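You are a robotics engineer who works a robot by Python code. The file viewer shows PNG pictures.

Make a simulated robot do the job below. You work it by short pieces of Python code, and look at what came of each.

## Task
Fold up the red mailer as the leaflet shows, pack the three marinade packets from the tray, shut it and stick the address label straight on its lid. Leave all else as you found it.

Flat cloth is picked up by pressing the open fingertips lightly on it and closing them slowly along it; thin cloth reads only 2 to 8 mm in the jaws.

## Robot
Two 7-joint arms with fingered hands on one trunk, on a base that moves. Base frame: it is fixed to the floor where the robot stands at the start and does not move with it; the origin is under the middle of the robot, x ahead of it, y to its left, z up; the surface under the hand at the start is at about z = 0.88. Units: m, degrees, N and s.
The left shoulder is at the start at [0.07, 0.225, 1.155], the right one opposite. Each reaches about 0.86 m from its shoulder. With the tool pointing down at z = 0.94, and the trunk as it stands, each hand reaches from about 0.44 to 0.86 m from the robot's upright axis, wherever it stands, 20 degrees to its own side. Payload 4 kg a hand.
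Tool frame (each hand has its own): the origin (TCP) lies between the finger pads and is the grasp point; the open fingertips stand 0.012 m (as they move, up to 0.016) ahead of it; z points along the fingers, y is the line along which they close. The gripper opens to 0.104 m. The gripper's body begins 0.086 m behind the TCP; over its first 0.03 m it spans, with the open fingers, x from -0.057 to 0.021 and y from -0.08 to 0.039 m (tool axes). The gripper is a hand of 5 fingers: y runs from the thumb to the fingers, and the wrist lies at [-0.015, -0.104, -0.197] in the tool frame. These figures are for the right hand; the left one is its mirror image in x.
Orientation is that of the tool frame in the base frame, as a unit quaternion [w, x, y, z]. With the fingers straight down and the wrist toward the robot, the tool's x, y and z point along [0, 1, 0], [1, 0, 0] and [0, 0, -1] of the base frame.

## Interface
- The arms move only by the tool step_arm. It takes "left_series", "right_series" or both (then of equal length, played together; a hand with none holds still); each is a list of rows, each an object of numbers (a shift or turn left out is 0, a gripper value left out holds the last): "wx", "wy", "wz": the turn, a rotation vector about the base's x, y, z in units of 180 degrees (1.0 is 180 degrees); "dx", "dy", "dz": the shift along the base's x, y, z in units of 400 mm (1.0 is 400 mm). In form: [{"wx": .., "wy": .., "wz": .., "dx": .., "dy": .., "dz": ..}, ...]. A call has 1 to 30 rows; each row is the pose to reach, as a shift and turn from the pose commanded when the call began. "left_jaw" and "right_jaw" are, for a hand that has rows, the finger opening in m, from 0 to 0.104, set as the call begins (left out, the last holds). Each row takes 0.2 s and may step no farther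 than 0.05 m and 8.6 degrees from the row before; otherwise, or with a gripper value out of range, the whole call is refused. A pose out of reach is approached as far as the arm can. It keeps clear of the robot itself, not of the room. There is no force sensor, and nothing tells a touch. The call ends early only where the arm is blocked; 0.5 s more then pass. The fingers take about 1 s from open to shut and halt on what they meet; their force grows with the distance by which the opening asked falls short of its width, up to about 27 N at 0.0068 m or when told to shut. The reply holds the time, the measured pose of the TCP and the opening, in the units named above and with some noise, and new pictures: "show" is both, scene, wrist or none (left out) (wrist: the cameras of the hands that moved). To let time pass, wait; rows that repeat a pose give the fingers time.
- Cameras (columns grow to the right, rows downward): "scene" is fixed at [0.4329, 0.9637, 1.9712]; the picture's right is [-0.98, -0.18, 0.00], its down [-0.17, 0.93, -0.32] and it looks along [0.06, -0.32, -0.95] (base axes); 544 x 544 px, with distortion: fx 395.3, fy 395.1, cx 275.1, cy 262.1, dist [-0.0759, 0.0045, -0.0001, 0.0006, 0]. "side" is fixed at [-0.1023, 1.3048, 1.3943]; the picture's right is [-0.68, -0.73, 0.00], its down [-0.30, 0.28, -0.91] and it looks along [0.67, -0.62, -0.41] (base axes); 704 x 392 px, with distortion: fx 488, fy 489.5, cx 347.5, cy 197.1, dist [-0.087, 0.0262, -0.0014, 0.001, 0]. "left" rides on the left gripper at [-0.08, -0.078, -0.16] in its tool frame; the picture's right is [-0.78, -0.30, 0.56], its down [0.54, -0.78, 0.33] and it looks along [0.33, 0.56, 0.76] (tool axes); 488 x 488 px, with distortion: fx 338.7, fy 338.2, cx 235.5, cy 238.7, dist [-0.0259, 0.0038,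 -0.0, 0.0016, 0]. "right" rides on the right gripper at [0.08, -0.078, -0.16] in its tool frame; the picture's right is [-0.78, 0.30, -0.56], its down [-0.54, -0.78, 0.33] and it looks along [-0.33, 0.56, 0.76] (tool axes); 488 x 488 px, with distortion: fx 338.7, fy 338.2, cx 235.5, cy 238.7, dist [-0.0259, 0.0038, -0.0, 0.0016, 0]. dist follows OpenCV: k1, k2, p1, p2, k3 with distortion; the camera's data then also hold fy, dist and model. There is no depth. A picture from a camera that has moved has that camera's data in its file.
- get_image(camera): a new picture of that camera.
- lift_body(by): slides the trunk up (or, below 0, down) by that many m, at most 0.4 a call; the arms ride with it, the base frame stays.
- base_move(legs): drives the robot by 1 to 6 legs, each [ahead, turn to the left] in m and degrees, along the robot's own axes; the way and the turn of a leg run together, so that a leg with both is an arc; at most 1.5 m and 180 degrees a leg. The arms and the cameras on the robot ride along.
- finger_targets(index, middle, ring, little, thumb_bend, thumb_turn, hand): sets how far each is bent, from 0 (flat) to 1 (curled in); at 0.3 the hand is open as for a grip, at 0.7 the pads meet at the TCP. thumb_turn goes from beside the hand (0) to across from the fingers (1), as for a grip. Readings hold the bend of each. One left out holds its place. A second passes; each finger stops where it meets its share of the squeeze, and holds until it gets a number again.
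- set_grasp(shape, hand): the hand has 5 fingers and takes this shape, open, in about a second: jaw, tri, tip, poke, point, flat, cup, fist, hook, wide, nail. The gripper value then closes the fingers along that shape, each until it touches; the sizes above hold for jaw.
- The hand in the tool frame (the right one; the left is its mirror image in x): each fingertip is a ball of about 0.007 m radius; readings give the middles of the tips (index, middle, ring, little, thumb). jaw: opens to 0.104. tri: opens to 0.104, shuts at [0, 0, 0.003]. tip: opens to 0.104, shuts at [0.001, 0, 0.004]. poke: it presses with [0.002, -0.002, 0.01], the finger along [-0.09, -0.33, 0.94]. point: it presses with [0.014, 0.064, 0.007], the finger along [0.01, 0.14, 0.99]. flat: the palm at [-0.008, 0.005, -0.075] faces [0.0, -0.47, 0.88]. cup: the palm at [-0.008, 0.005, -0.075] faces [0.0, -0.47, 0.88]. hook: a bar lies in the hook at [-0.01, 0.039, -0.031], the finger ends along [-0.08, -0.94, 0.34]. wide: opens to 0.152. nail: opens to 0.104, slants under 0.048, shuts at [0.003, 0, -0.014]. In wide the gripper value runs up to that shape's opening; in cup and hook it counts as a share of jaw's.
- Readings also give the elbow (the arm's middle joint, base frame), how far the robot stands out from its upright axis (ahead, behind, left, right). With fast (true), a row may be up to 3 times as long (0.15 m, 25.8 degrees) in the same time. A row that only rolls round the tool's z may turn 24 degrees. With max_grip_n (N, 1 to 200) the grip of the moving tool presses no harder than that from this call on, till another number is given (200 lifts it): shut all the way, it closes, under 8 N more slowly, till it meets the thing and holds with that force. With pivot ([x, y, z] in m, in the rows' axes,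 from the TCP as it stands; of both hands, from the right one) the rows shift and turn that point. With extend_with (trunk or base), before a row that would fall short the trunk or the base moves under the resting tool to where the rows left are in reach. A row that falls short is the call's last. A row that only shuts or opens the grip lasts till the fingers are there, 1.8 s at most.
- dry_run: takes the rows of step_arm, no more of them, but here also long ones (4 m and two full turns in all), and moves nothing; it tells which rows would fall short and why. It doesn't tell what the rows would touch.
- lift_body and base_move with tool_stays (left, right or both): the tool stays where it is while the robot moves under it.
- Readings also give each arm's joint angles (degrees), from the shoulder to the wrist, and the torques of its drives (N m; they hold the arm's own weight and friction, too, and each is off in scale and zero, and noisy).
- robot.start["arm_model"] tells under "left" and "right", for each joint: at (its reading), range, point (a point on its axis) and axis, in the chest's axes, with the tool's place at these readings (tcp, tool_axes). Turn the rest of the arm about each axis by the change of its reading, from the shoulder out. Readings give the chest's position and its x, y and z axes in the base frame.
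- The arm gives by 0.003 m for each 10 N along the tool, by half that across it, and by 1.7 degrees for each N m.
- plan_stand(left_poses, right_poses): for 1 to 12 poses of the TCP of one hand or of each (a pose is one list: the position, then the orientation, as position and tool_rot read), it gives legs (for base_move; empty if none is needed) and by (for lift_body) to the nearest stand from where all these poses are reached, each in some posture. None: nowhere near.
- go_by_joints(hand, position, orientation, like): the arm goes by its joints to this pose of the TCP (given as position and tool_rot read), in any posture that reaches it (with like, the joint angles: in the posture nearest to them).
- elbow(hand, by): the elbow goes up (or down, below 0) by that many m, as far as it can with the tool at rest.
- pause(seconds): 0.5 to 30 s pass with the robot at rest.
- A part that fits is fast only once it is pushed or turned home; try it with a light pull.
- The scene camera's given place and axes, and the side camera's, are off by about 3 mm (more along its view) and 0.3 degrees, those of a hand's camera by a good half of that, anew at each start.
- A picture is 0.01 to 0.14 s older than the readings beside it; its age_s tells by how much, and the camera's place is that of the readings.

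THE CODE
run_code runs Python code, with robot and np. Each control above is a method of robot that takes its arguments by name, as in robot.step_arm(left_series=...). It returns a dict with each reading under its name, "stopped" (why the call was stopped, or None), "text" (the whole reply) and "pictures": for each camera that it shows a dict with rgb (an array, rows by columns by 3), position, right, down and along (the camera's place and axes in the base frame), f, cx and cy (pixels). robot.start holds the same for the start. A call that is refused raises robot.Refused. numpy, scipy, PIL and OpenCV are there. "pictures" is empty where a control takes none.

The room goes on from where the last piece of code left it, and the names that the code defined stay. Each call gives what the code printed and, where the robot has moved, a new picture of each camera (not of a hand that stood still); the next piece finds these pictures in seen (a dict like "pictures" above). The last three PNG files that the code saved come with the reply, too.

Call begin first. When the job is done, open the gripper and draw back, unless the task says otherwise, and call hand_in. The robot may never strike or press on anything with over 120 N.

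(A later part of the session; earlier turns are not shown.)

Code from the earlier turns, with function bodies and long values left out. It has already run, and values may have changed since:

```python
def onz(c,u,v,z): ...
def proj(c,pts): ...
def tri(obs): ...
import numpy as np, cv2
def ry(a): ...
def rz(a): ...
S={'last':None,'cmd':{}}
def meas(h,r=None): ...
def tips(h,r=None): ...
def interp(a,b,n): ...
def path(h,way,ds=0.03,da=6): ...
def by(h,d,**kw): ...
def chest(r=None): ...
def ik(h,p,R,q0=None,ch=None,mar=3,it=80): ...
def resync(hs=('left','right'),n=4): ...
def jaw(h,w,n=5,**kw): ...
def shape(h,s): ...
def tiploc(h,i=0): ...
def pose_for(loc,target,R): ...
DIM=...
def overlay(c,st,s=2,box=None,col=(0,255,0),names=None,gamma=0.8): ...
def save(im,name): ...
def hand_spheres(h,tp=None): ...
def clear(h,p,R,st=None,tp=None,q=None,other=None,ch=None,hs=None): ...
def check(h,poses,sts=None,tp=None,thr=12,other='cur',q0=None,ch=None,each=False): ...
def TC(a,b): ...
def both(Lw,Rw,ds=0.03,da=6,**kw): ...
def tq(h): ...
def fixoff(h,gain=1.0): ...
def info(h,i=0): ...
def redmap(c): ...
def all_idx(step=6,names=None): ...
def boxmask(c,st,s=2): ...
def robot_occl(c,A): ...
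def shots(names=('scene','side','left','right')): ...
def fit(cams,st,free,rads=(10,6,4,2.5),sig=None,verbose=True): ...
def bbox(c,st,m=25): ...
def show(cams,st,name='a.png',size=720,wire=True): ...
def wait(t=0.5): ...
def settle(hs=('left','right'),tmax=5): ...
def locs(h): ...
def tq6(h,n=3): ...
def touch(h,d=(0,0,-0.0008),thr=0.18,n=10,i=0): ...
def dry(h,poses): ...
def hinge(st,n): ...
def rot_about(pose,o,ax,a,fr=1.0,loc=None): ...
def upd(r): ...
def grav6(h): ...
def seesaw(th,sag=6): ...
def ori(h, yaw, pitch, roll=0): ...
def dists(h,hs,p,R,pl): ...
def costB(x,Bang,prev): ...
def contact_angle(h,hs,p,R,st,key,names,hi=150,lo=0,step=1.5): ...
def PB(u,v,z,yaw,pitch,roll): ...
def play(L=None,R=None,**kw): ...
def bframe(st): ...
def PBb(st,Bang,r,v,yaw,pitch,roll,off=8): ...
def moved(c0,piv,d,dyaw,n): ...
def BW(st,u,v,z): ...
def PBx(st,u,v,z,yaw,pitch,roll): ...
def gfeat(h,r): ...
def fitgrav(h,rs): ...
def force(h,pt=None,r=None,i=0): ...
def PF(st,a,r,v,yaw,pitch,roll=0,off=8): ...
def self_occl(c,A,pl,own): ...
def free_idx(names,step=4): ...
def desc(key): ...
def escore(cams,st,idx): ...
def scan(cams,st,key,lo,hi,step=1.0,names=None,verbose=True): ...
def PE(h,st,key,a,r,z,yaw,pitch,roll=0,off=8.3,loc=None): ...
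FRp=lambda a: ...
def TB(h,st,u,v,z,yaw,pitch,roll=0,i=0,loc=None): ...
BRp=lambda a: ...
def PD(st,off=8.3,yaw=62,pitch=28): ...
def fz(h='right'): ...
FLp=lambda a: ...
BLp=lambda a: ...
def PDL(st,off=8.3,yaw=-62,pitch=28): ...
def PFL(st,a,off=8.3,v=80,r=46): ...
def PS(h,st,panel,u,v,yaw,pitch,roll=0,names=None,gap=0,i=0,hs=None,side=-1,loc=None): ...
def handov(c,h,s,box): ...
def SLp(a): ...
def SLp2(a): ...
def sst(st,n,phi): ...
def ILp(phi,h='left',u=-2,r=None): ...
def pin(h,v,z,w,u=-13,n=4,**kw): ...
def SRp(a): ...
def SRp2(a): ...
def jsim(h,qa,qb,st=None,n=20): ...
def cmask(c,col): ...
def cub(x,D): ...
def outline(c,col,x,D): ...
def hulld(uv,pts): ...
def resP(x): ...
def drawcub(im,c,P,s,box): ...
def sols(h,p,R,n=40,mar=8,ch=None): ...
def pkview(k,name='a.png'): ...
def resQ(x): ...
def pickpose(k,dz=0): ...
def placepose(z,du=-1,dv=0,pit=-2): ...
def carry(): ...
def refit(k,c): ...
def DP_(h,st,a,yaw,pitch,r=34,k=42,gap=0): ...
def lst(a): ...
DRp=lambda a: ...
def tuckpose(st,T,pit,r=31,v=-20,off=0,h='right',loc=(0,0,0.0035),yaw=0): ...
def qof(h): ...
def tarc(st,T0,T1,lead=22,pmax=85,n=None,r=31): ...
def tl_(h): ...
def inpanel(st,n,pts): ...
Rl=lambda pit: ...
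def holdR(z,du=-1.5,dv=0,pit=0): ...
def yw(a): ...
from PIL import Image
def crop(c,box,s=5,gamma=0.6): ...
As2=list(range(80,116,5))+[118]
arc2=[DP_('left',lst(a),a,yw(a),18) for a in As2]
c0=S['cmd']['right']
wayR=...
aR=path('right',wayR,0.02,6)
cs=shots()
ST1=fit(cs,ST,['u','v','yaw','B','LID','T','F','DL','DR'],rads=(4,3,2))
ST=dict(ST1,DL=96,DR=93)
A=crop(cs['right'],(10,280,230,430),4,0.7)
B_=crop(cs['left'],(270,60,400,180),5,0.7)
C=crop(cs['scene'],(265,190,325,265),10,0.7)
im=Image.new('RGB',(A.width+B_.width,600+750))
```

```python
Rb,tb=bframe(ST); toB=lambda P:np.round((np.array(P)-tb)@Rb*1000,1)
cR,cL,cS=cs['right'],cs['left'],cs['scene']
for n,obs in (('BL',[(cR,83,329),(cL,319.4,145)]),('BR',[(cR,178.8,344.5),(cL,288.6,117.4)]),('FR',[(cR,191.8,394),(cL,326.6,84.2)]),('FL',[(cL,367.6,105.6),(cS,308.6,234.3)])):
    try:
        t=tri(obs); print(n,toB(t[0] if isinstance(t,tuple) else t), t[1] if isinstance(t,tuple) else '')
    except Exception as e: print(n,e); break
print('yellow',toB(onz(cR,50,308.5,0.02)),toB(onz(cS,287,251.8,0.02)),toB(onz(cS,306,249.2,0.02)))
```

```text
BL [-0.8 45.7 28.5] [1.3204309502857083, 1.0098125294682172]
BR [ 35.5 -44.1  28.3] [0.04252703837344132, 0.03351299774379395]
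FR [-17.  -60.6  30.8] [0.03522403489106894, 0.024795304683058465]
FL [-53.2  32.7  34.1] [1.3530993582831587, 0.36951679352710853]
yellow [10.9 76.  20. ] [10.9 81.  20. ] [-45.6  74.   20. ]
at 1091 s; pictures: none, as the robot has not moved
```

```python
def gR(u,v,z,yaw,pit=0):
    R_=rz(ST['yaw'])@ori('right',yaw,pit); return (pose_for(np.array([0,0,0.0036]),BW(ST,u,v,z),R_),R_)
jaw('right',0.068,n=3)
wayR=[gR(-36,-8,115,10,28),gR(-14,-8,80,18,10),gR(-8,-7,52,21,2)]
aR=path('right',wayR,0.025,6); _=check('right',aR+[gR(-8,-7,40,21,0),gR(-8,-7,27,21,0)],ST,thr=20); dry('right',aR)
```

```text
right ik 0.0 q [ 41  23 -66 113  21 -81  49] {'table': (19.5, 'iT', 9), 'base': (16.4, 'iT', 9), 'F': (-0.9, 't3', 9), 'B': (11.7, 'm2', 9), 'LID': (11.2, 'm2', 9), 'T': (15.1, 'palm', 5)}
dry: every row is in reach
right fingertips at the last pose, as now bent (base frame): [[0.486, 0.5, 0.933], [0.496, 0.485, 0.933], [0.462, 0.445, 0.99], [0.467, 0.434, 0.997], [0.421, 0.448, 0.931]]
at 1092 s; pictures: scene, right, side
```

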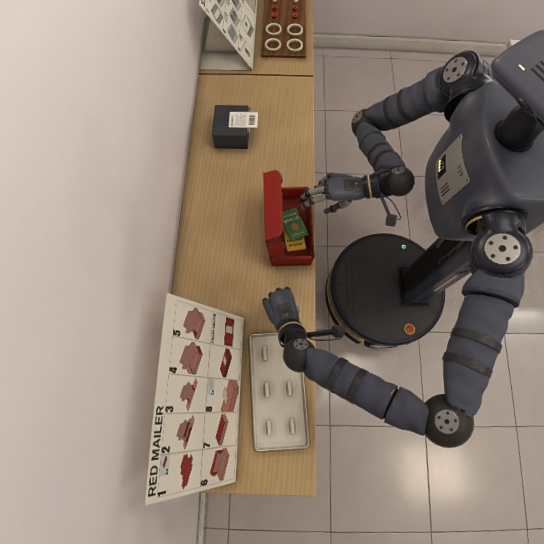

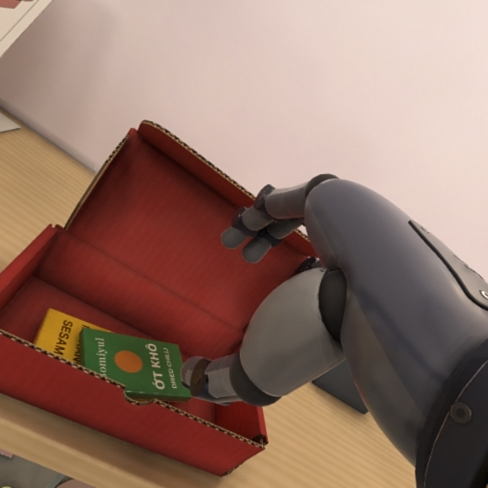

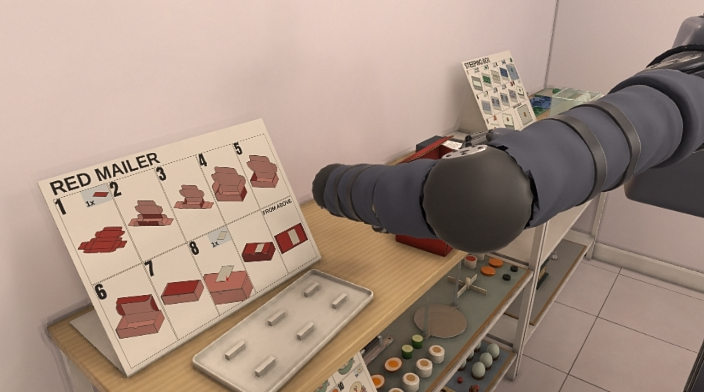

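```python
wayR=[gR(-36,-8,115,10,28),gR(-14,-10,80,18,10),gR(-6,-12,52,21,-2)]
aR=path('right',wayR,0.025,6); _=check('right',aR+[gR(-6,-12,40,21,-3),gR(-6,-12,27,21,-3)],ST,thr=20)
play(R=aR); fixoff('right')
cs=shots(); cR=cs['right']
im=overlay(cR,ST,2,gamma=0.7); save(im,'a.png')
```

```text
right ik 0.0002 q [ 43  23 -66 112  24 -83  48] {'table': (17.4, 'iT', 10), 'base': (14.3, 'iT', 10), 'F': (2.4, 't3', 10), 'B': (7.5, 'm2', 10), 'LID': (7.0, 'm2', 10), 'T': (15.1, 'palm', 5)}
right p [-74.   -5.2  55.5] err [-0.9  0.2 -0.1] ang [-0.  -0.1 -0.1] w 0.0659 q [ 44  23 -64 115  25 -86  48]
at 1094 s; pictures: scene, right, side, a.png
```

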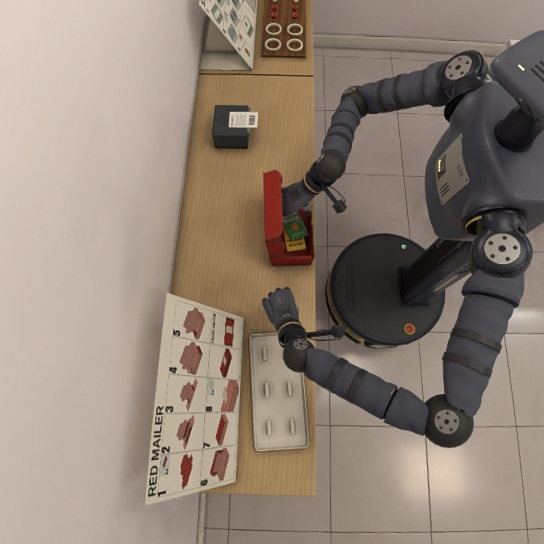

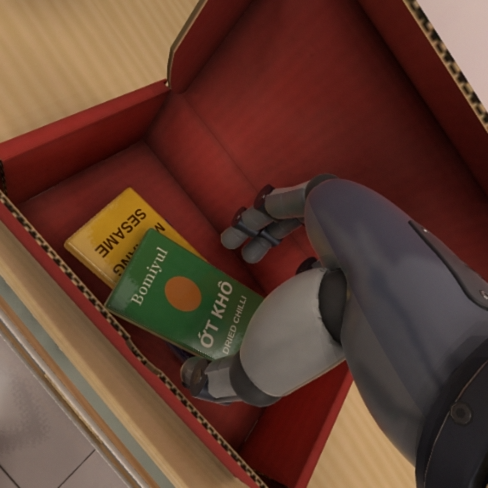

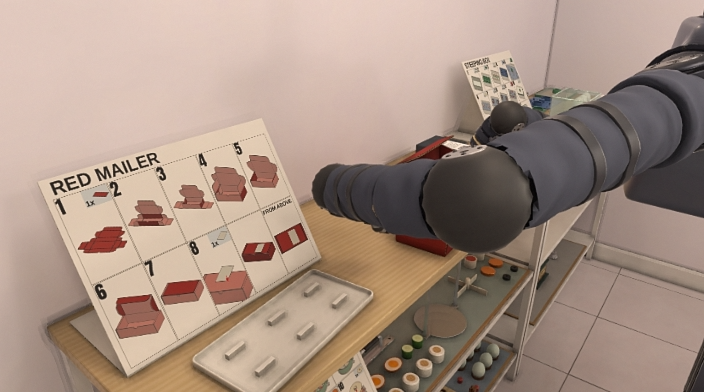

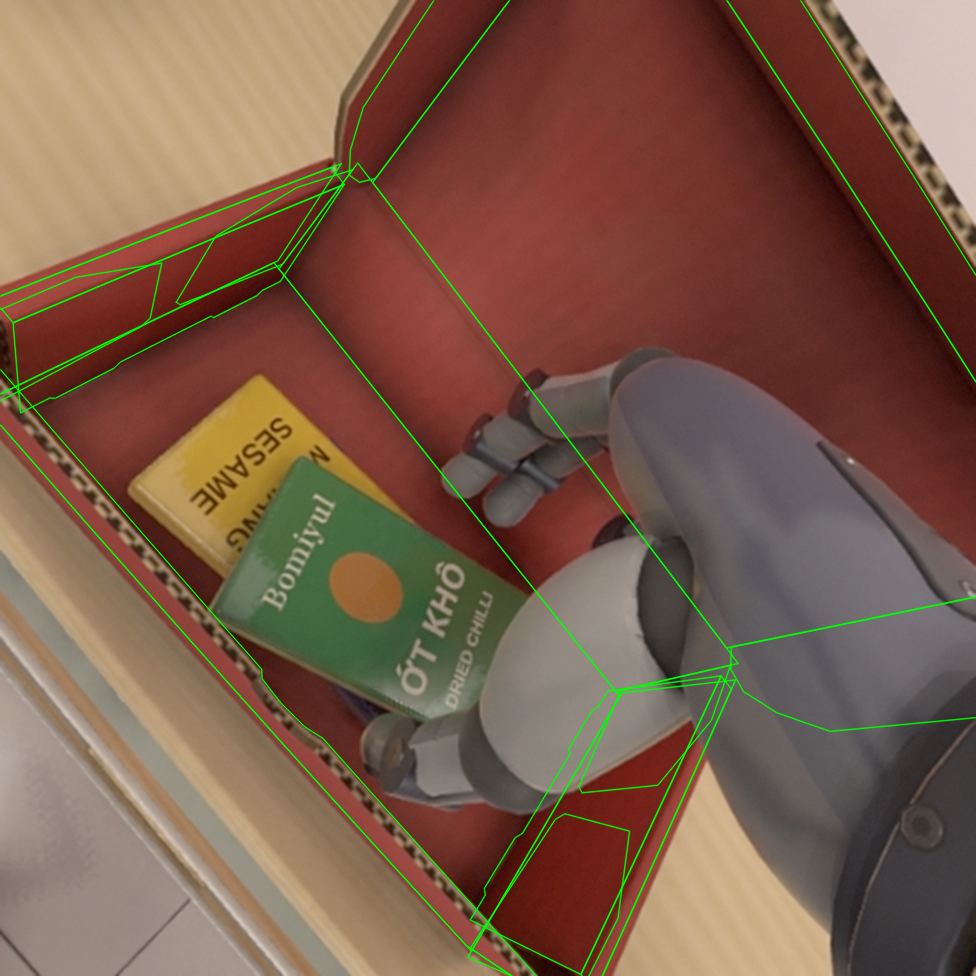

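```python
for n,px,z in (('gBL',(300,456),.0295),('gFL',(213,606),.0295),('g back edge',(529,598),.0295),('g front edge',(410,710),.0295),('yBL',(259,373),.0205),('yFL',(128,486),.0205),('y front',(222,568),.0205),('purple',(335,688),0.012),('purple2',(368,722),0.012)):
    print(n,toB(onz(cR,px[0]/2,px[1]/2,z)))
print(toB(tips('right'))[[0,1,4]])
print(np.round(proj(cR,tips('right')[[0,1,4]])*2))
```

```text
gBL [-2.8 46.3 29.5]
gFL [-52.5  27.8  29.5]
g back edge [ 32.  -42.8  29.5]
g front edge [-29.3 -34.7  29.5]
yBL [ 9.9 76.5 20.5]
yFL [-45.9  68.5  20.5]
y front [-41.   34.2  20.5]
purple [-36.2 -17.3  12. ]
purple2 [-35.4 -32.8  12. ]
[[ 27.9  11.6  50. ]
 [ 33.9  -5.7  50.1]
 [-46.1 -27.   53.6]]
[[460. 469.]
 [503. 499.]
 [396. 734.]]
at 1094 s; pictures: none, as the robot has not moved
```

```python
play(R=path('right',[gR(-7,-12.5,40,21,-3),gR(-7,-12.5,27,21,-3)],0.007,3)); print(fixoff('right')*1000); print(toB(tips('right'))[[0,1,4]])
jaw('right',0.0,n=8,max_grip_n=6); print(S['last']['right_grip_width']); print(toB(tips('right'))[[0,1,4]])
```

```text
right p [-73.3  -6.6  30.8] err [ 0.7 -0.7  0.2] ang [-0.3 -0.  -0.2] w 0.0659 q [ 42  23 -65 112  24 -84  47]
[ 0.7342 -0.6853  0.2049]
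[[ 28.5  10.   24.4]
 [ 34.5  -7.3  24.7]
 [-45.5 -28.4  29.8]]
0.0514
[[ 21.    6.6  24.8]
 [ 27.3 -10.1  25.2]
 [-37.9 -25.5  29.4]]
at 1098 s; pictures: scene, right, side
```

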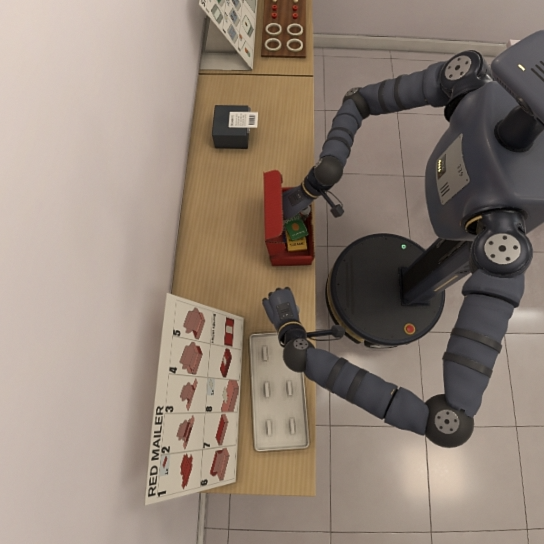

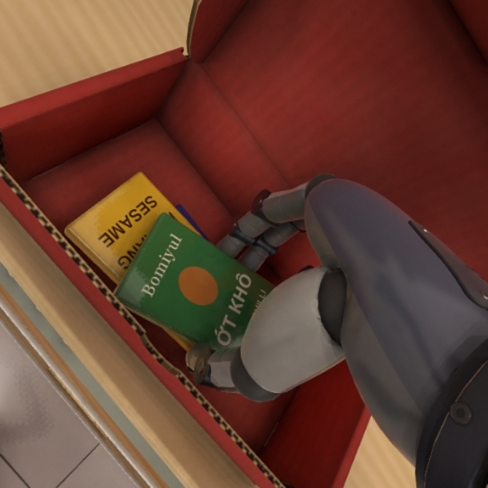

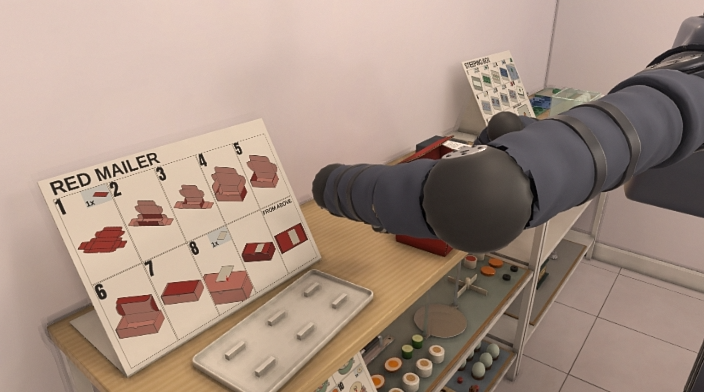

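```python
ps=path('right',[gR(-6.5,-12.5,30,21,-3),gR(-3,-6,30.5,12,-3),gR(-1,5,30.5,1,-3)],0.004,3)
_=check('right',ps,ST,thr=12); play(R=ps); print(S['last']['right_grip_width']); print(toB(tips('right'))[[0,1,4]])
cs=shots(); cR=cs['right']; save(overlay(cR,ST,2,gamma=0.7),'a.png')
```

```text
right ik 0.0002 q [ 41  14 -65 108  13 -96  63] {'F': (7.1, 't3', 0), 'B': (7.2, 'm2', 7), 'LID': (5.8, 'm2', 7)}
right p [-69.6  11.6  35. ] err [-0.7 -0.1  0.9] ang [ 0.1 -0.1 -0.3] w 0.0514 q [ 41  14 -65 108  13 -96  64]
0.0514
[[ 31.2  14.   29. ]
 [ 31.5  -3.9  29.3]
 [-35.1   4.1  33.4]]
at 1100 s; pictures: scene, right, side, a.png
```

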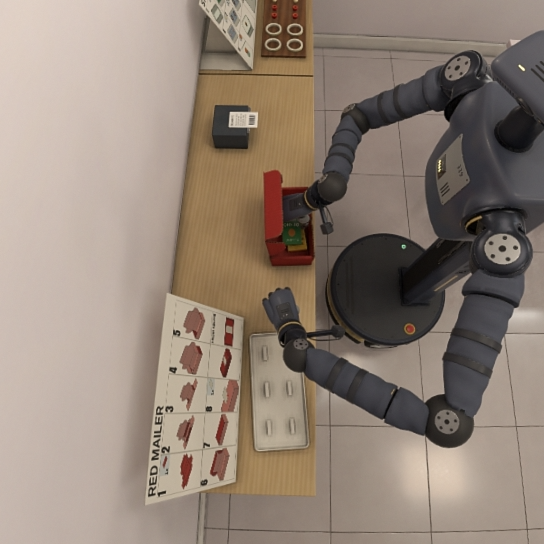

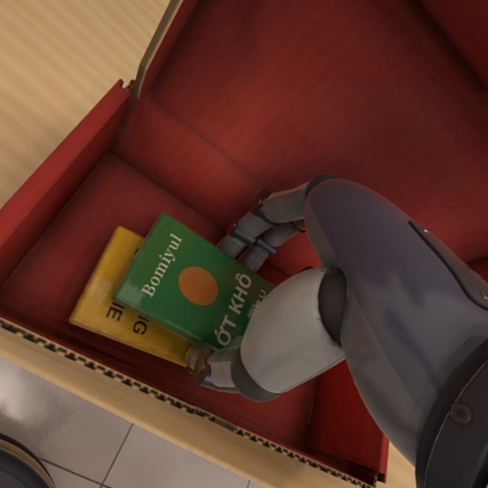

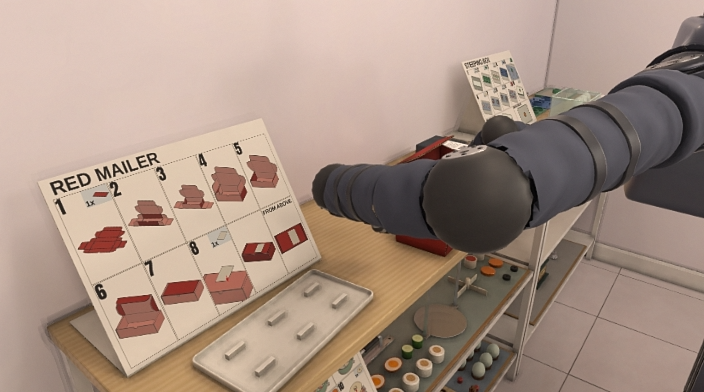

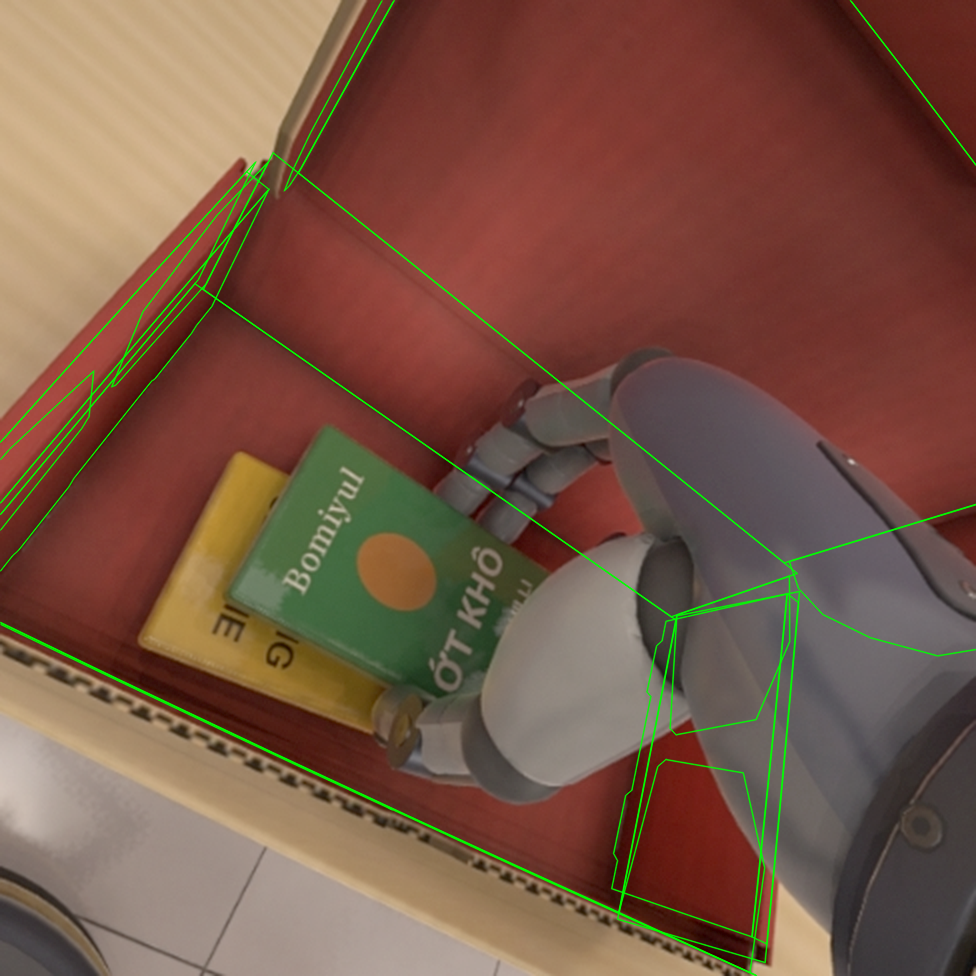

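```python
for n,px,z in (('gBL',(327,425),.033),('gFL',(228,597),.033),('yBL',(238,451),.0205),('yFL',(137,640),.0205),('y front',(372,724),.0205),('wall top in',(100,680),0.059),('wall top in',(600,915),0.059),('floor/back crease',(300,352),0.003),('floor/left',(100,440),0.003)):
    print(n,toB(onz(cR,px[0]/2,px[1]/2,z)))
```

```text
gBL [22.3 58.9 33. ]
gFL [-32.9  58.6  33. ]
yBL [ 6.7 74.6 20.5]
yFL [-48.8  70.3  20.5]
y front [-41.3   5.8  20.5]
wall top in [-63.4  74.6  59. ]
wall top in [-64.3 -52.2  59. ]
floor/back crease [57.6 74.8  3. ]
floor/left [ -4.6 106.1   3. ]
at 1100 s; pictures: none, as the robot has not moved
```

```python
play(R=path('right',[gR(-2,5,26.5,1,-3)],0.002,3),quiet=True)
jaw('right',0.066,n=5,max_grip_n=200); print(S['last']['right_grip_width']); print(toB(tips('right'))[[0,1,4]])
ps=path('right',[gR(-3,5,45,1,-2)],0.005,3)+interp(gR(-3,5,45,1,-2),gR(-5,5,58,1,3),2); play(R=ps)
wayR=[gR(-14,3,82,0,12),gR(-38,0,115,0,28)]
aR=path('right',wayR,0.02,6); _=check('right',aR,ST,thr=20); play(R=aR)
cs=shots(); ST1=fit(cs,ST,['u','v','yaw','B','LID','T','F','DR'],rads=(4,3,2)); show(cs,ST1)
```

```text
0.0666
[[ 37.9  14.9  23.5]
 [ 38.4  -3.9  23.1]
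 [-44.    4.4  28.8]]
right p [-74.2  11.5  59.8] err [-1.  -0.1 -1.8] ang [ 0.1  0.3 -0. ] w 0.0656 q [ 41  15 -66 114   8 -99  65]
right ik 0.0 q [  41   18  -81  129  -22 -104   73] {'F': (6.6, 'tT', 0), 'T': (19.6, 'm1', 1)}
right p [-108.5    4.1  117.7] err [-1.1 -0.7 -0.5] ang [-0.1 -0.1 -0. ] w 0.0656 q [  40   18  -81  129  -22 -104   73]
fit [(204, 0.78), (3, 1.24), (139, 0.46), (80, 0.7)] u=-66.1(0.4) v=8.2(0.3) yaw=2.1(0.2) B=82.8(0.7) LID=1.4(1.1) T=72.1(0.7) F=83.2(0.7) DR=105.2(4.1)
at 1106 s; pictures: scene, right, side, a.png
```

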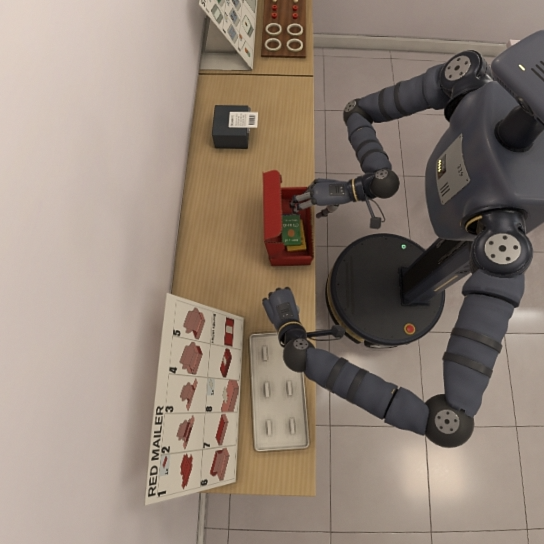

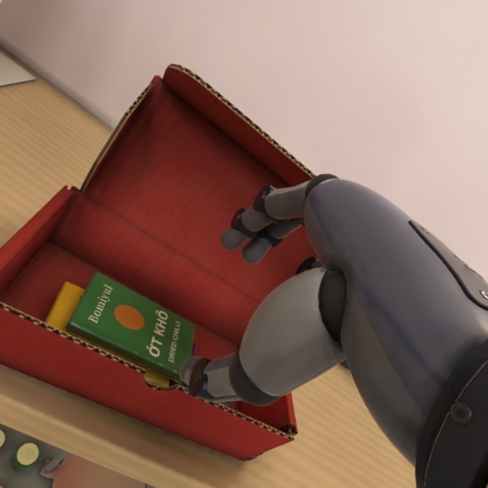

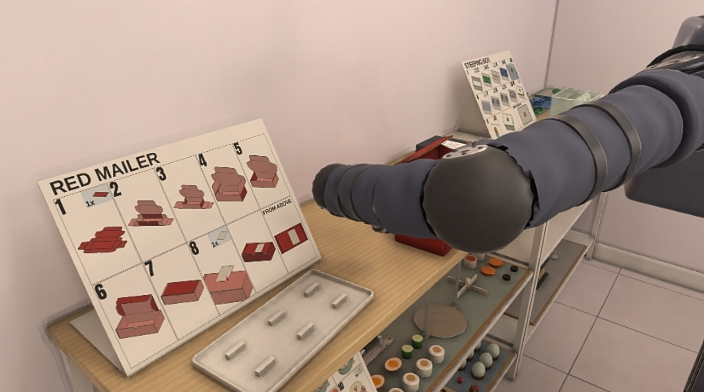

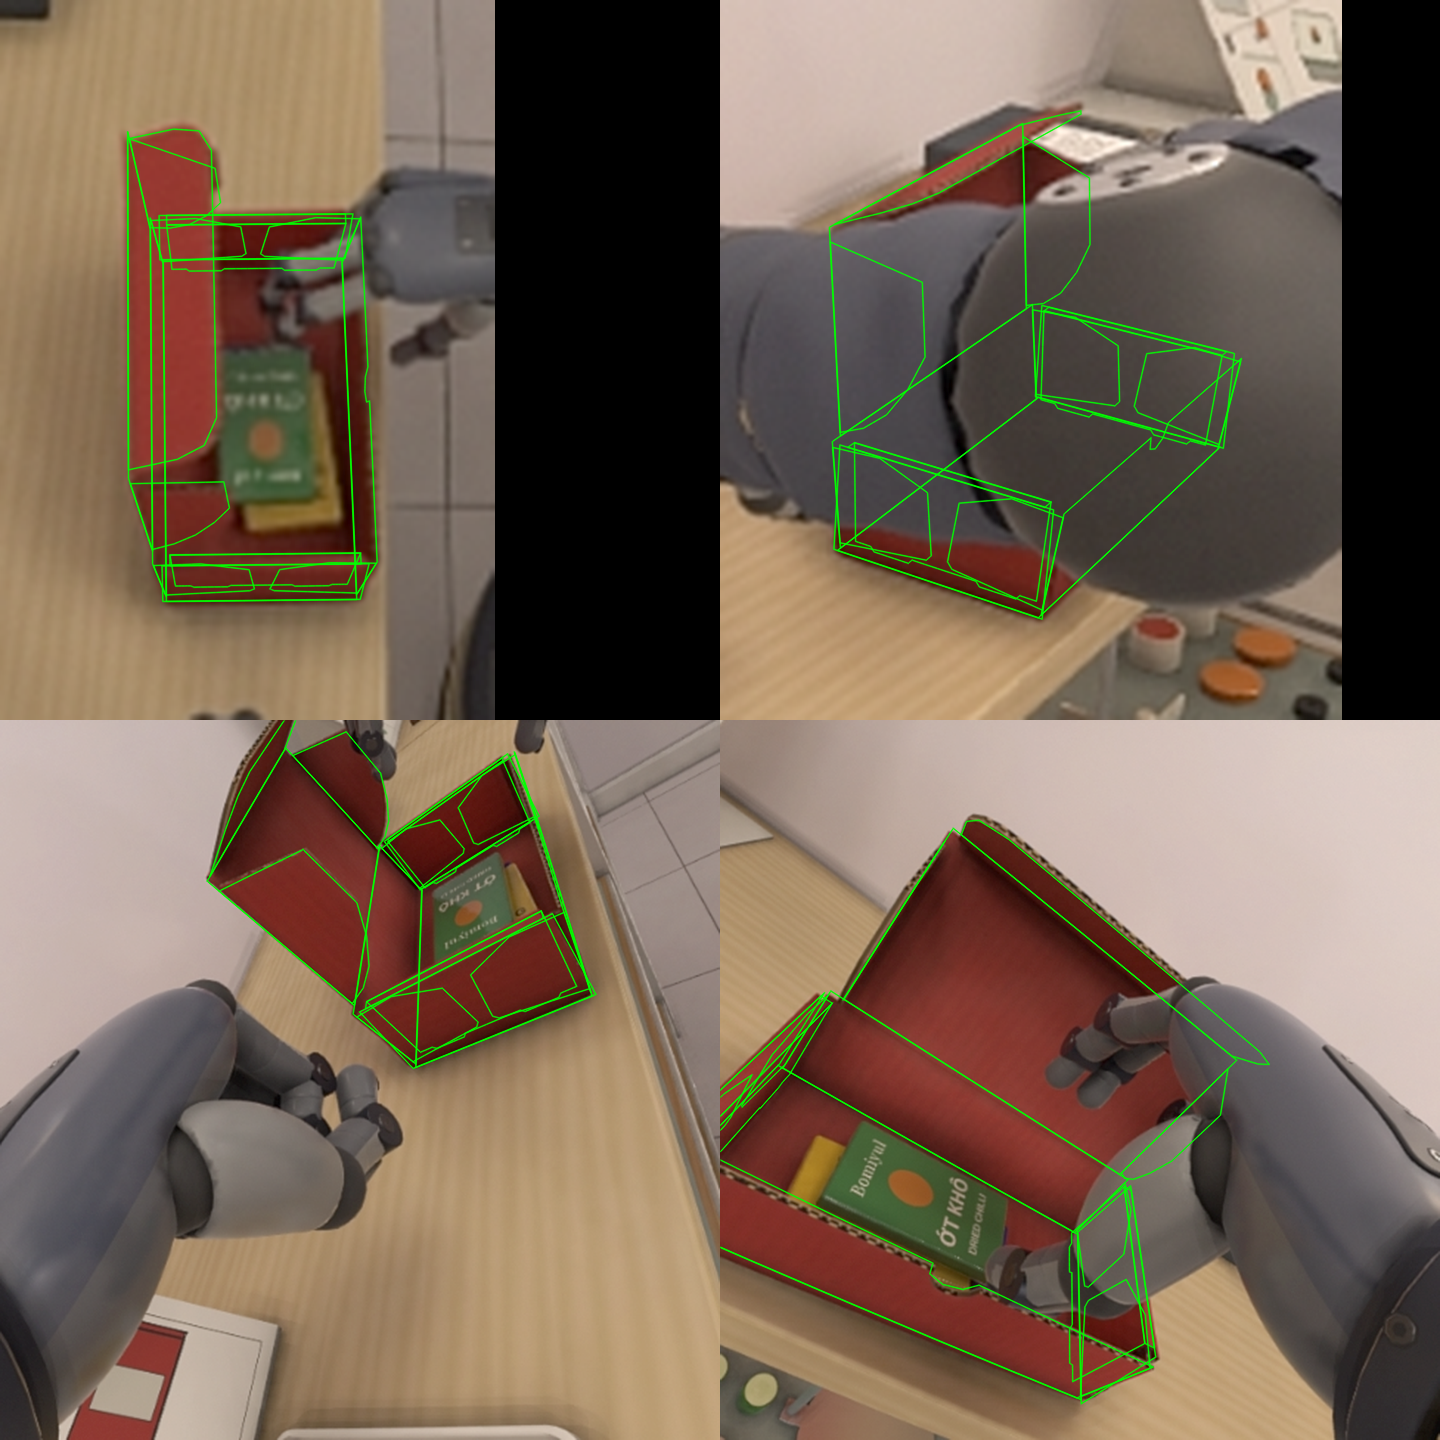

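```python
ST=dict(ST,u=-67.0,v=8.0,yaw=2.7,B=82,LID=2.5,T=70.5,F=83.5,DL=95,DR=92)
hsL=hand_spheres('left'); print(type(hsL),len(hsL),[np.shape(x) for x in hsL])
C,Rr,N=hsL[0],hsL[1],hsL[2]
for c,r,n in zip(C,Rr,N):
    if n[0] in 'it' or n=='palm': print(n,np.round(c*1000).astype(int),round(r*1000),end=' | ')
print(); print([np.round(tiploc('left',i)*1000,1).tolist() for i in range(5)]); print(S['last']['left_bend'])
print(chest())
```

```text
<class 'tuple'> 3 [(83, 3), (83,), (83,)]
i1 [ -7  35 -78] 9 | i1 [ -7  32 -70] 9 | i1 [ -6  29 -62] 9 | i1 [ -6  26 -54] 9 | i1 [ -6  23 -46] 9 | i2 [ -5  19 -38] 8 | i2 [ -5  12 -39] 8 | i2 [ -5   4 -41] 8 | i3 [ -4  -4 -42] 8 | i3 [ -5  -5 -50] 8 | iT [ -5  -6 -57] 7 | t1 [ -8 -26 -95] 14 | t1 [-10 -26 -84] 14 | t1 [-13 -25 -73] 14 | t1 [-15 -25 -61] 14 | t2 [-17 -24 -50] 11 | t2 [-18 -19 -43] 10 | t2 [-19 -13 -36] 10 | t2 [-20  -8 -29] 9 | t3 [-21  -2 -22] 8 | t3 [-21   4 -21] 8 | t3 [-20  11 -21] 7 | tT [-20  18 -20] 7 | palm [ -5  22 -86] 16 | palm [ -4   8 -94] 17 | palm [  -3   -6 -101] 18 | palm [  -2  -20 -109] 19 | palm [   0  -34 -117] 20 | palm [   1  -48 -124] 21 | palm [ 17  22 -86] 16 | palm [ 17   8 -94] 17 | palm [  16   -6 -101] 18 | palm [  16  -20 -109] 19 | palm [  16  -34 -117] 20 | palm [  16  -48 -124] 21 | palm [ 40  22 -86] 16 | palm [ 38   8 -94] 17 | palm [  36   -6 -101] 18 | palm [  34  -20 -109] 19 | palm [  33  -34 -117] 20 | palm [  31  -48 -124] 21 | 
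[[-4.7, -5.8, -56.9], [9.7, -7.2, -56.4], [24.7, -10.6, -62.7], [37.4, -10.6, -67.0], [-19.8, 18.3, -19.8]]
[1.0, 1.0, 1.0, 1.0, 0.85, 0.84]
(array([-0.5401, -0.005 ,  0.3857]), array([[ 1.    ,  0.0017,  0.0001],
       [-0.0017,  1.    ,  0.0002],
       [-0.0001, -0.0002,  1.    ]]))
at 1106 s; pictures: none, as the robot has not moved
```

```python
wayR=[gR(-50,0,150,0,26),gR(-45,3,215,0,20),gR(0,8,250,0,12),gR(60,10,250,0,10)]
aR=path('right',wayR,0.03,6); _=check('right',aR,ST,thr=25); dry('right',aR)
```

```text
right ik 0.0127 q [  40  -20  -29  110  -20 -111   19] {}
dry: every row is in reach
right fingertips at the last pose, as now bent (base frame): [[0.558, 0.518, 1.136], [0.561, 0.501, 1.136], [0.508, 0.474, 1.187], [0.508, 0.463, 1.193], [0.481, 0.494, 1.123]]
at 1106 s; pictures: scene, side
```

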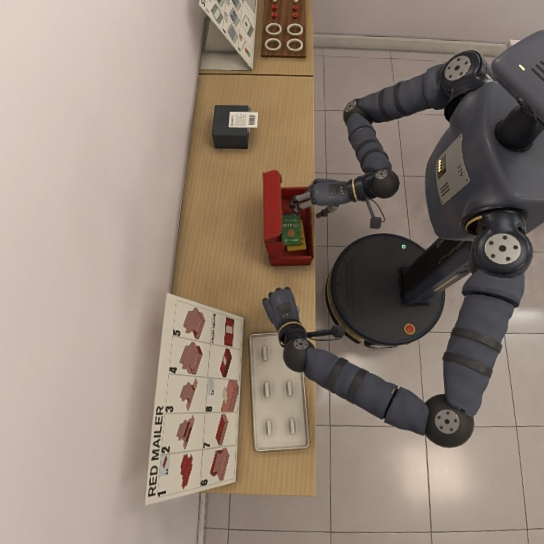

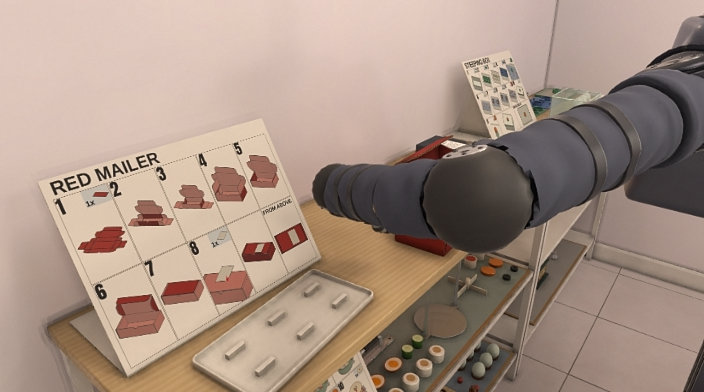

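```python
play(R=aR)
shape('left','jaw'); jaw('left',0.0,n=6,max_grip_n=200)
r=robot.base_move(legs=[[0.05,0]],tool_stays='both'); upd(r); print(r['stopped']); wait(1); resync(n=1)
print(chest()[0]); print(np.round(meas('left')[0]*1000),np.round(meas('right')[0]*1000)); print(qof('left').round(),qof('right').round())
print([l for l in r['text'].split('\n') if 'stands out' in l or 'base' in l][:4])
```

```text
right p [-10.2  22.2 252.8] err [-2.1  1.4 -0.7] ang [-0.1 -0.   0.2] w 0.0656 q [ 99  18 -92 110  52 -88  91]
None
left [-0.0503  0.2467  0.0795] sd [0. 0. 0.]
right [-0.0111  0.0232  0.2518] sd [0. 0. 0.]
[-0.4902 -0.0053  0.3875]
[-50. 247.  80.] [-11.  23. 252.]
[ 66.  78. -90. 108. 137. -37. -79.] [ 99.  17. -91. 119.  52. -94.  98.]
['stands out: [0.546, 0.27, 0.61, 0.36]']
at 1119 s; pictures: scene, right, side
```

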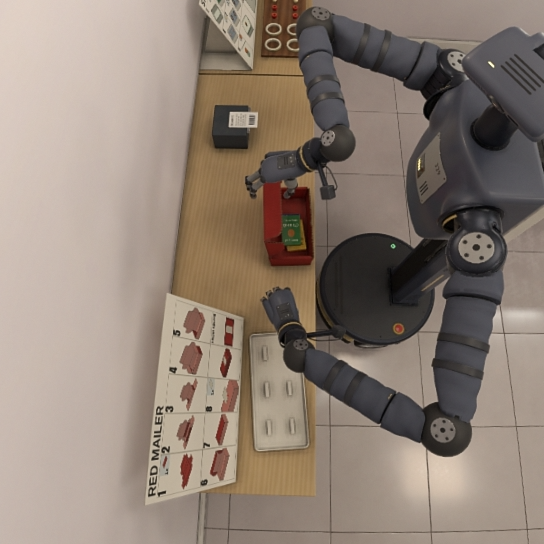

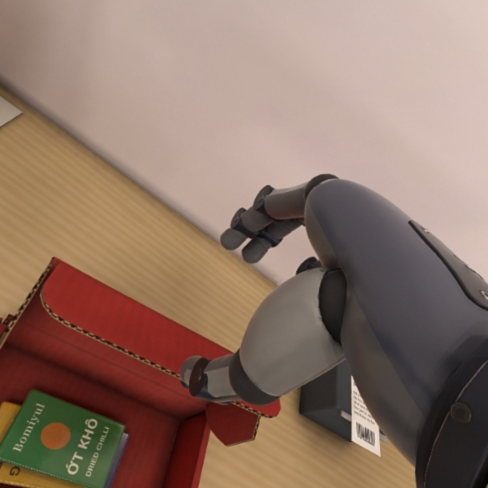

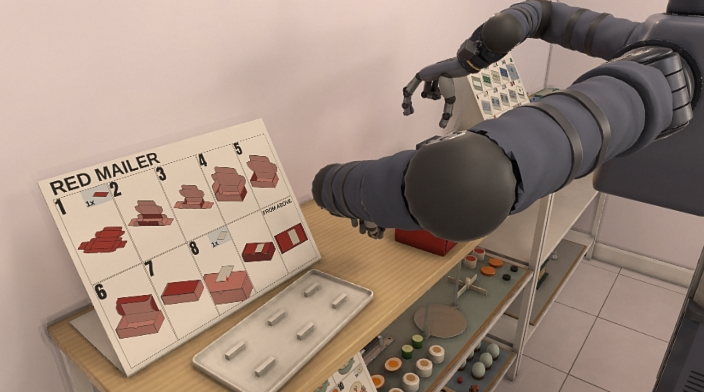

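```python
cs=shots(); ST1=fit(cs,ST,['u','v','yaw','B','LID','T','F','DR'],rads=(4,3,2)); show(cs,ST1)
hsL=hand_spheres('left'); print(tl_('left'))
for pit,roll in ((15,10),(15,14),(20,14),(20,18)):
    ps=PS('left',ST,'B',DIM['a']+22,18,-90,pit,roll,names=['B','LID'],hs=hsL)
    c=clear('left',ps[0],ps[1],ST,q=ik('left',ps[0],ps[1],qof('left'))[0])
    q,e=ik('left',ps[0],ps[1],qof('left'))
    print(pit,roll,np.round(ps[0]*1000),q.round(),round(e,4),{k:v for k,v in c.items() if v[0]<45})
    for th in (60,40,20,0):
        c=clear('left',ps[0],ps[1],dict(ST,LID=180-82-th,T=95),q=q); print('    ',th,{k:v for k,v in c.items() if k in('LID','T','DL') and v[0]<45})
```

```text
fit [(175, 1.0), (38, 1.45), (199, 0.59), (86, 0.9)] u=-63.9(0.5) v=8.3(0.4) yaw=3.6(0.2) B=82.9(0.8) LID=3.8(1.1) T=63.6(3.0) F=82.8(0.8) DR=90.2(2.2)
[[-6.2, 2.9, 3.7], [10.9, 3.1, 3.4], [1.1, 0.2, -0.4]]
15 10 [10. 33. 24.] [ 68.  36. -93.  82. 129. -45. -64.] 0.0 {'table': (12.8, 'mT'), 'base': (17.3, 'iT'), 'B': (3.6, 't2'), 'LID': (-0.3, 't1'), 'T': (16.5, 'wr'), 'BL': (39.2, 't1'), 'SL': (41.4, 't1'), 'PL': (38.0, 't1'), 'IL': (38.0, 't1'), 'DL': (4.4, 'palm')}
     60 {'LID': (3.6, 't2'), 'T': (34.3, 'cam'), 'DL': (30.8, 't1')}
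     40 {'LID': (3.6, 't2'), 'DL': (31.3, 't1')}
     20 {'LID': (3.6, 't2'), 'DL': (31.6, 't1')}
     0 {'LID': (3.6, 't2'), 'DL': (31.9, 't1')}
15 14 [ 6. 33. 24.] [ 68.  35. -93.  79. 131. -48. -64.] 0.0 {'table': (11.7, 'rT'), 'base': (15.6, 'iT'), 'B': (0.2, 'iT'), 'LID': (-0.5, 't1'), 'T': (21.1, 'wr'), 'BL': (39.1, 't1'), 'SL': (41.3, 't1'), 'PL': (37.8, 't1'), 'IL': (37.8, 't1'), 'DL': (8.0, 'palm')}
     60 {'LID': (2.1, 't2'), 'T': (37.5, 'cam'), 'DL': (30.7, 't1')}
     40 {'LID': (2.1, 't2'), 'DL': (31.1, 't1')}
     20 {'LID': (2.1, 't2'), 'DL': (31.5, 't1')}
     0 {'LID': (2.1, 't2'), 'DL': (31.7, 't1')}
20 14 [ 7. 34. 24.] [ 65.  36. -91.  79. 136. -47. -70.] 0.0 {'table': (11.6, 'rT'), 'base': (16.0, 'iT'), 'B': (1.2, 'iT'), 'LID': (-0.1, 't1'), 'T': (30.3, 'wr'), 'BL': (33.7, 't1'), 'SL': (36.3, 't1'), 'PL': (33.0, 't1'), 'IL': (33.0, 't1'), 'DL': (8.5, 'palm')}
     60 {'LID': (2.0, 't2'), 'T': (43.9, 'cam'), 'DL': (25.7, 't1')}
     40 {'LID': (2.0, 't2'), 'DL': (26.0, 't1')}
     20 {'LID': (2.0, 't2'), 'DL': (26.3, 't1')}
     0 {'LID': (2.0, 't2'), 'DL': (26.5, 't1')}
20 18 [ 5. 33. 23.] [ 65.  35. -91.  76. 138. -50. -69.] 0.0 {'table': (9.4, 'rT'), 'base': (15.4, 'iT'), 'B': (-0.3, 'iT'), 'LID': (1.9, 't1'), 'T': (36.0, 'wr'), 'BL': (34.1, 't1'), 'SL': (36.9, 't1'), 'PL': (33.9, 't1'), 'IL': (33.9, 't1'), 'DL': (13.8, 'palm')}
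     60 {'LID': (3.1, 't2'), 'DL': (26.3, 't1')}
     40 {'LID': (3.1, 't2'), 'DL': (26.7, 't1')}
     20 {'LID': (3.1, 't2'), 'DL': (27.0, 't1')}
     0 {'LID': (3.1, 't2'), 'DL': (27.2, 't1')}
at 1119 s; pictures: a.png
```

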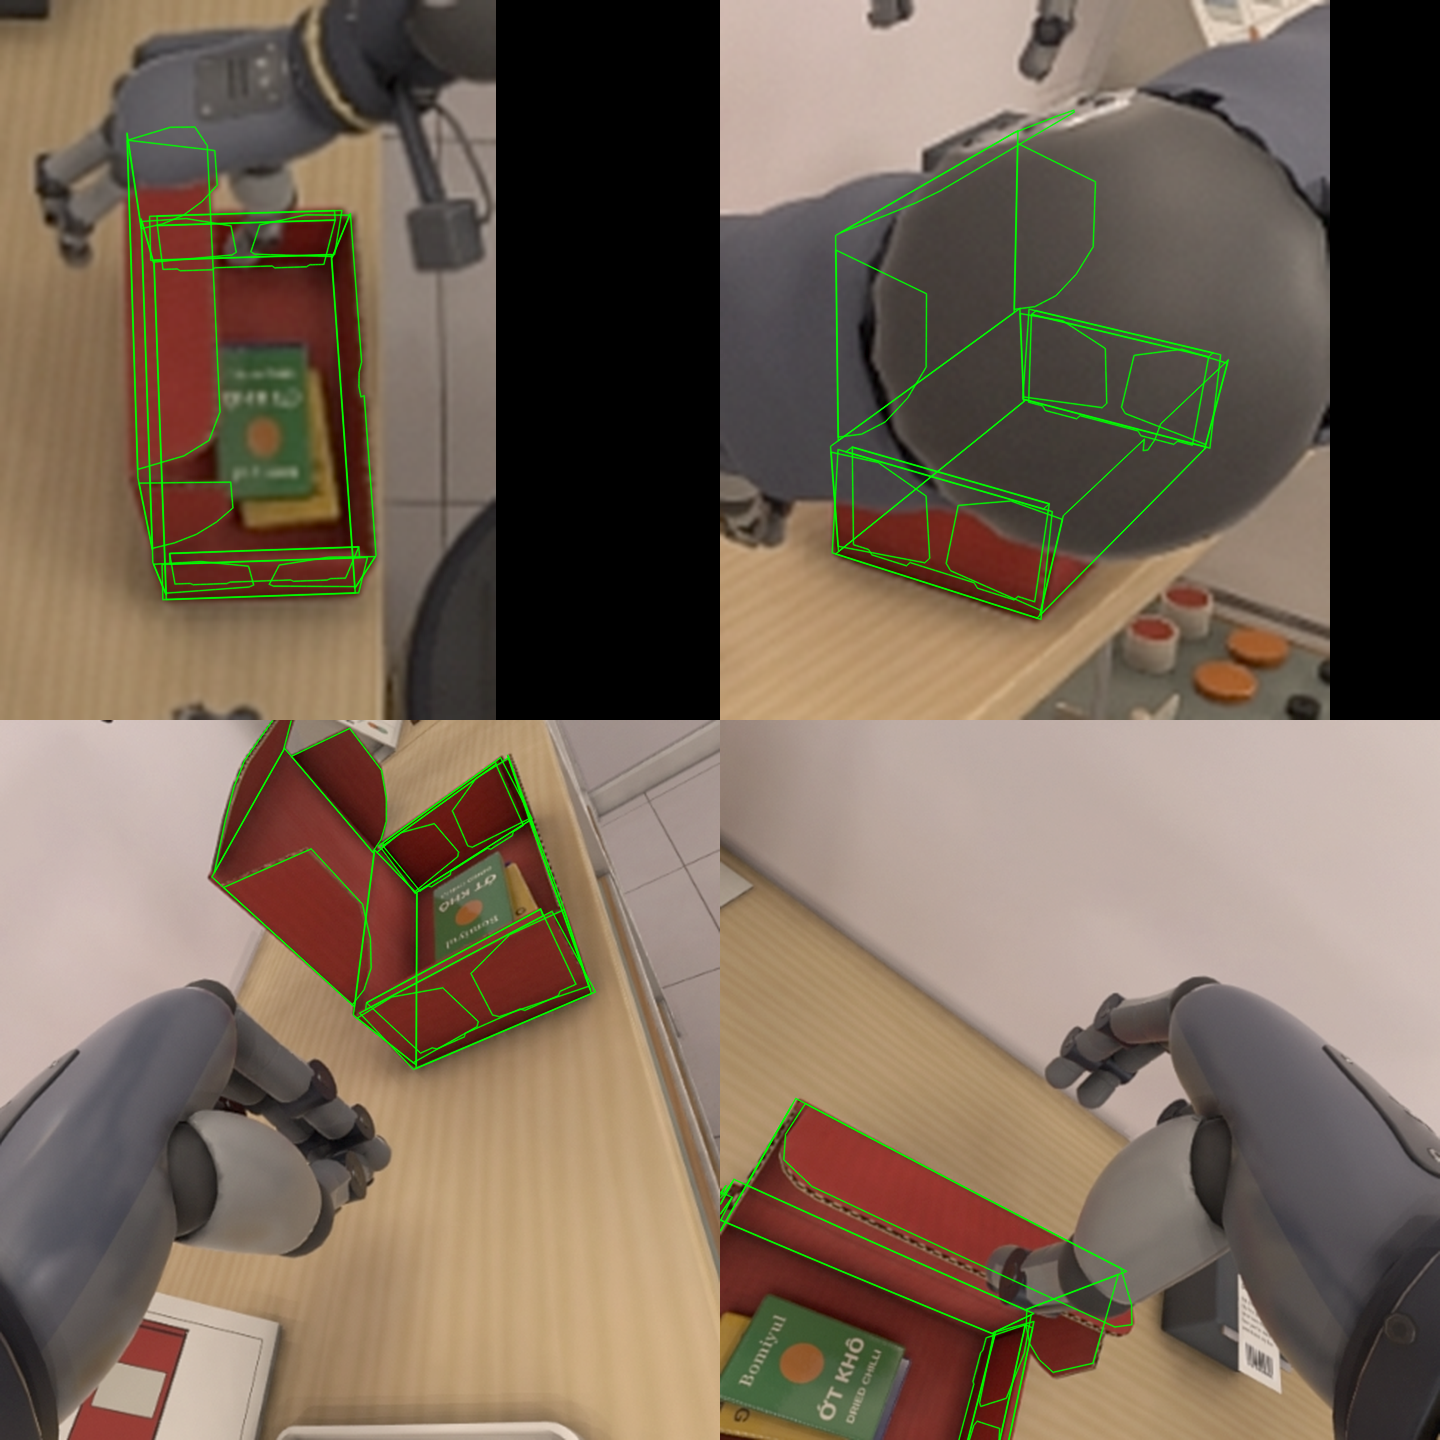

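```python
aR=path('right',[gR(20,-90,250,0,15),gR(-25,-186,200,0,22)],0.035,6); _=check('right',aR,ST,thr=40); dry('right',aR)
```

```text
right ik 0.0649 q [ 130   43 -136  141   43  -65  108] {}
dry: right hand would fall short: row 6, 7, 8 (row 6: joint 4 at its end (1 is at the shoulder); short by 0.03 m and 2.0 degrees; the last pose is in reach with the trunk moved by 0.15 m; with extend_with the robot looks for a place from which the rows are in reach)
right fingertips at the last pose, as now bent (base frame): [[0.511, 0.309, 1.095], [0.515, 0.292, 1.095], [0.453, 0.263, 1.133], [0.452, 0.252, 1.138], [0.439, 0.286, 1.066]]
at 1119 s; pictures: scene, side
```

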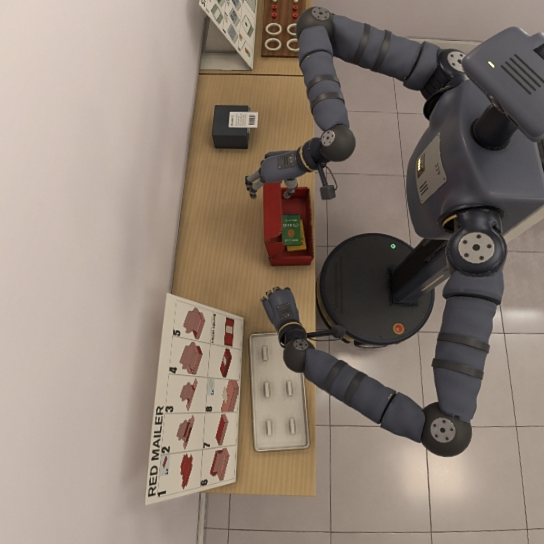

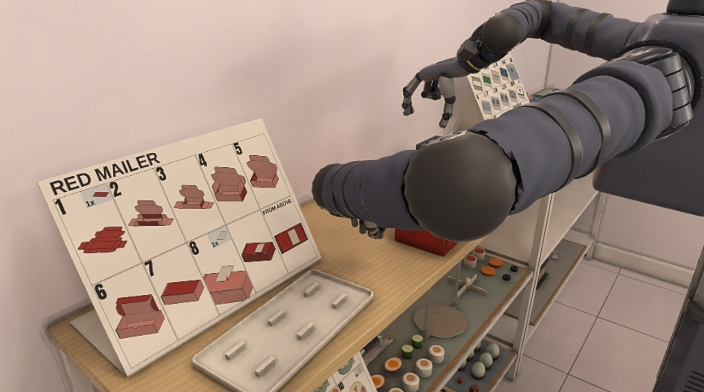

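```python
aR=path('right',[gR(55,-90,245,5,8),gR(45,-165,225,10,6),gR(30,-168,160,10,6)],0.035,6); _=check('right',aR,ST,thr=60); dry('right',aR)
```

```text
right ik 0.0 q [ 89  58 -97 136  42 -70  76] {'LID': (41.0, 'iT', 7), 'T': (45.4, 'i3', 7), 'DR': (40.8, 'iT', 7)}
dry: every row is in reach
right fingertips at the last pose, as now bent (base frame): [[0.561, 0.344, 1.044], [0.567, 0.327, 1.044], [0.523, 0.293, 1.099], [0.526, 0.283, 1.105], [0.489, 0.307, 1.037]]
at 1119 s; pictures: scene, side
```

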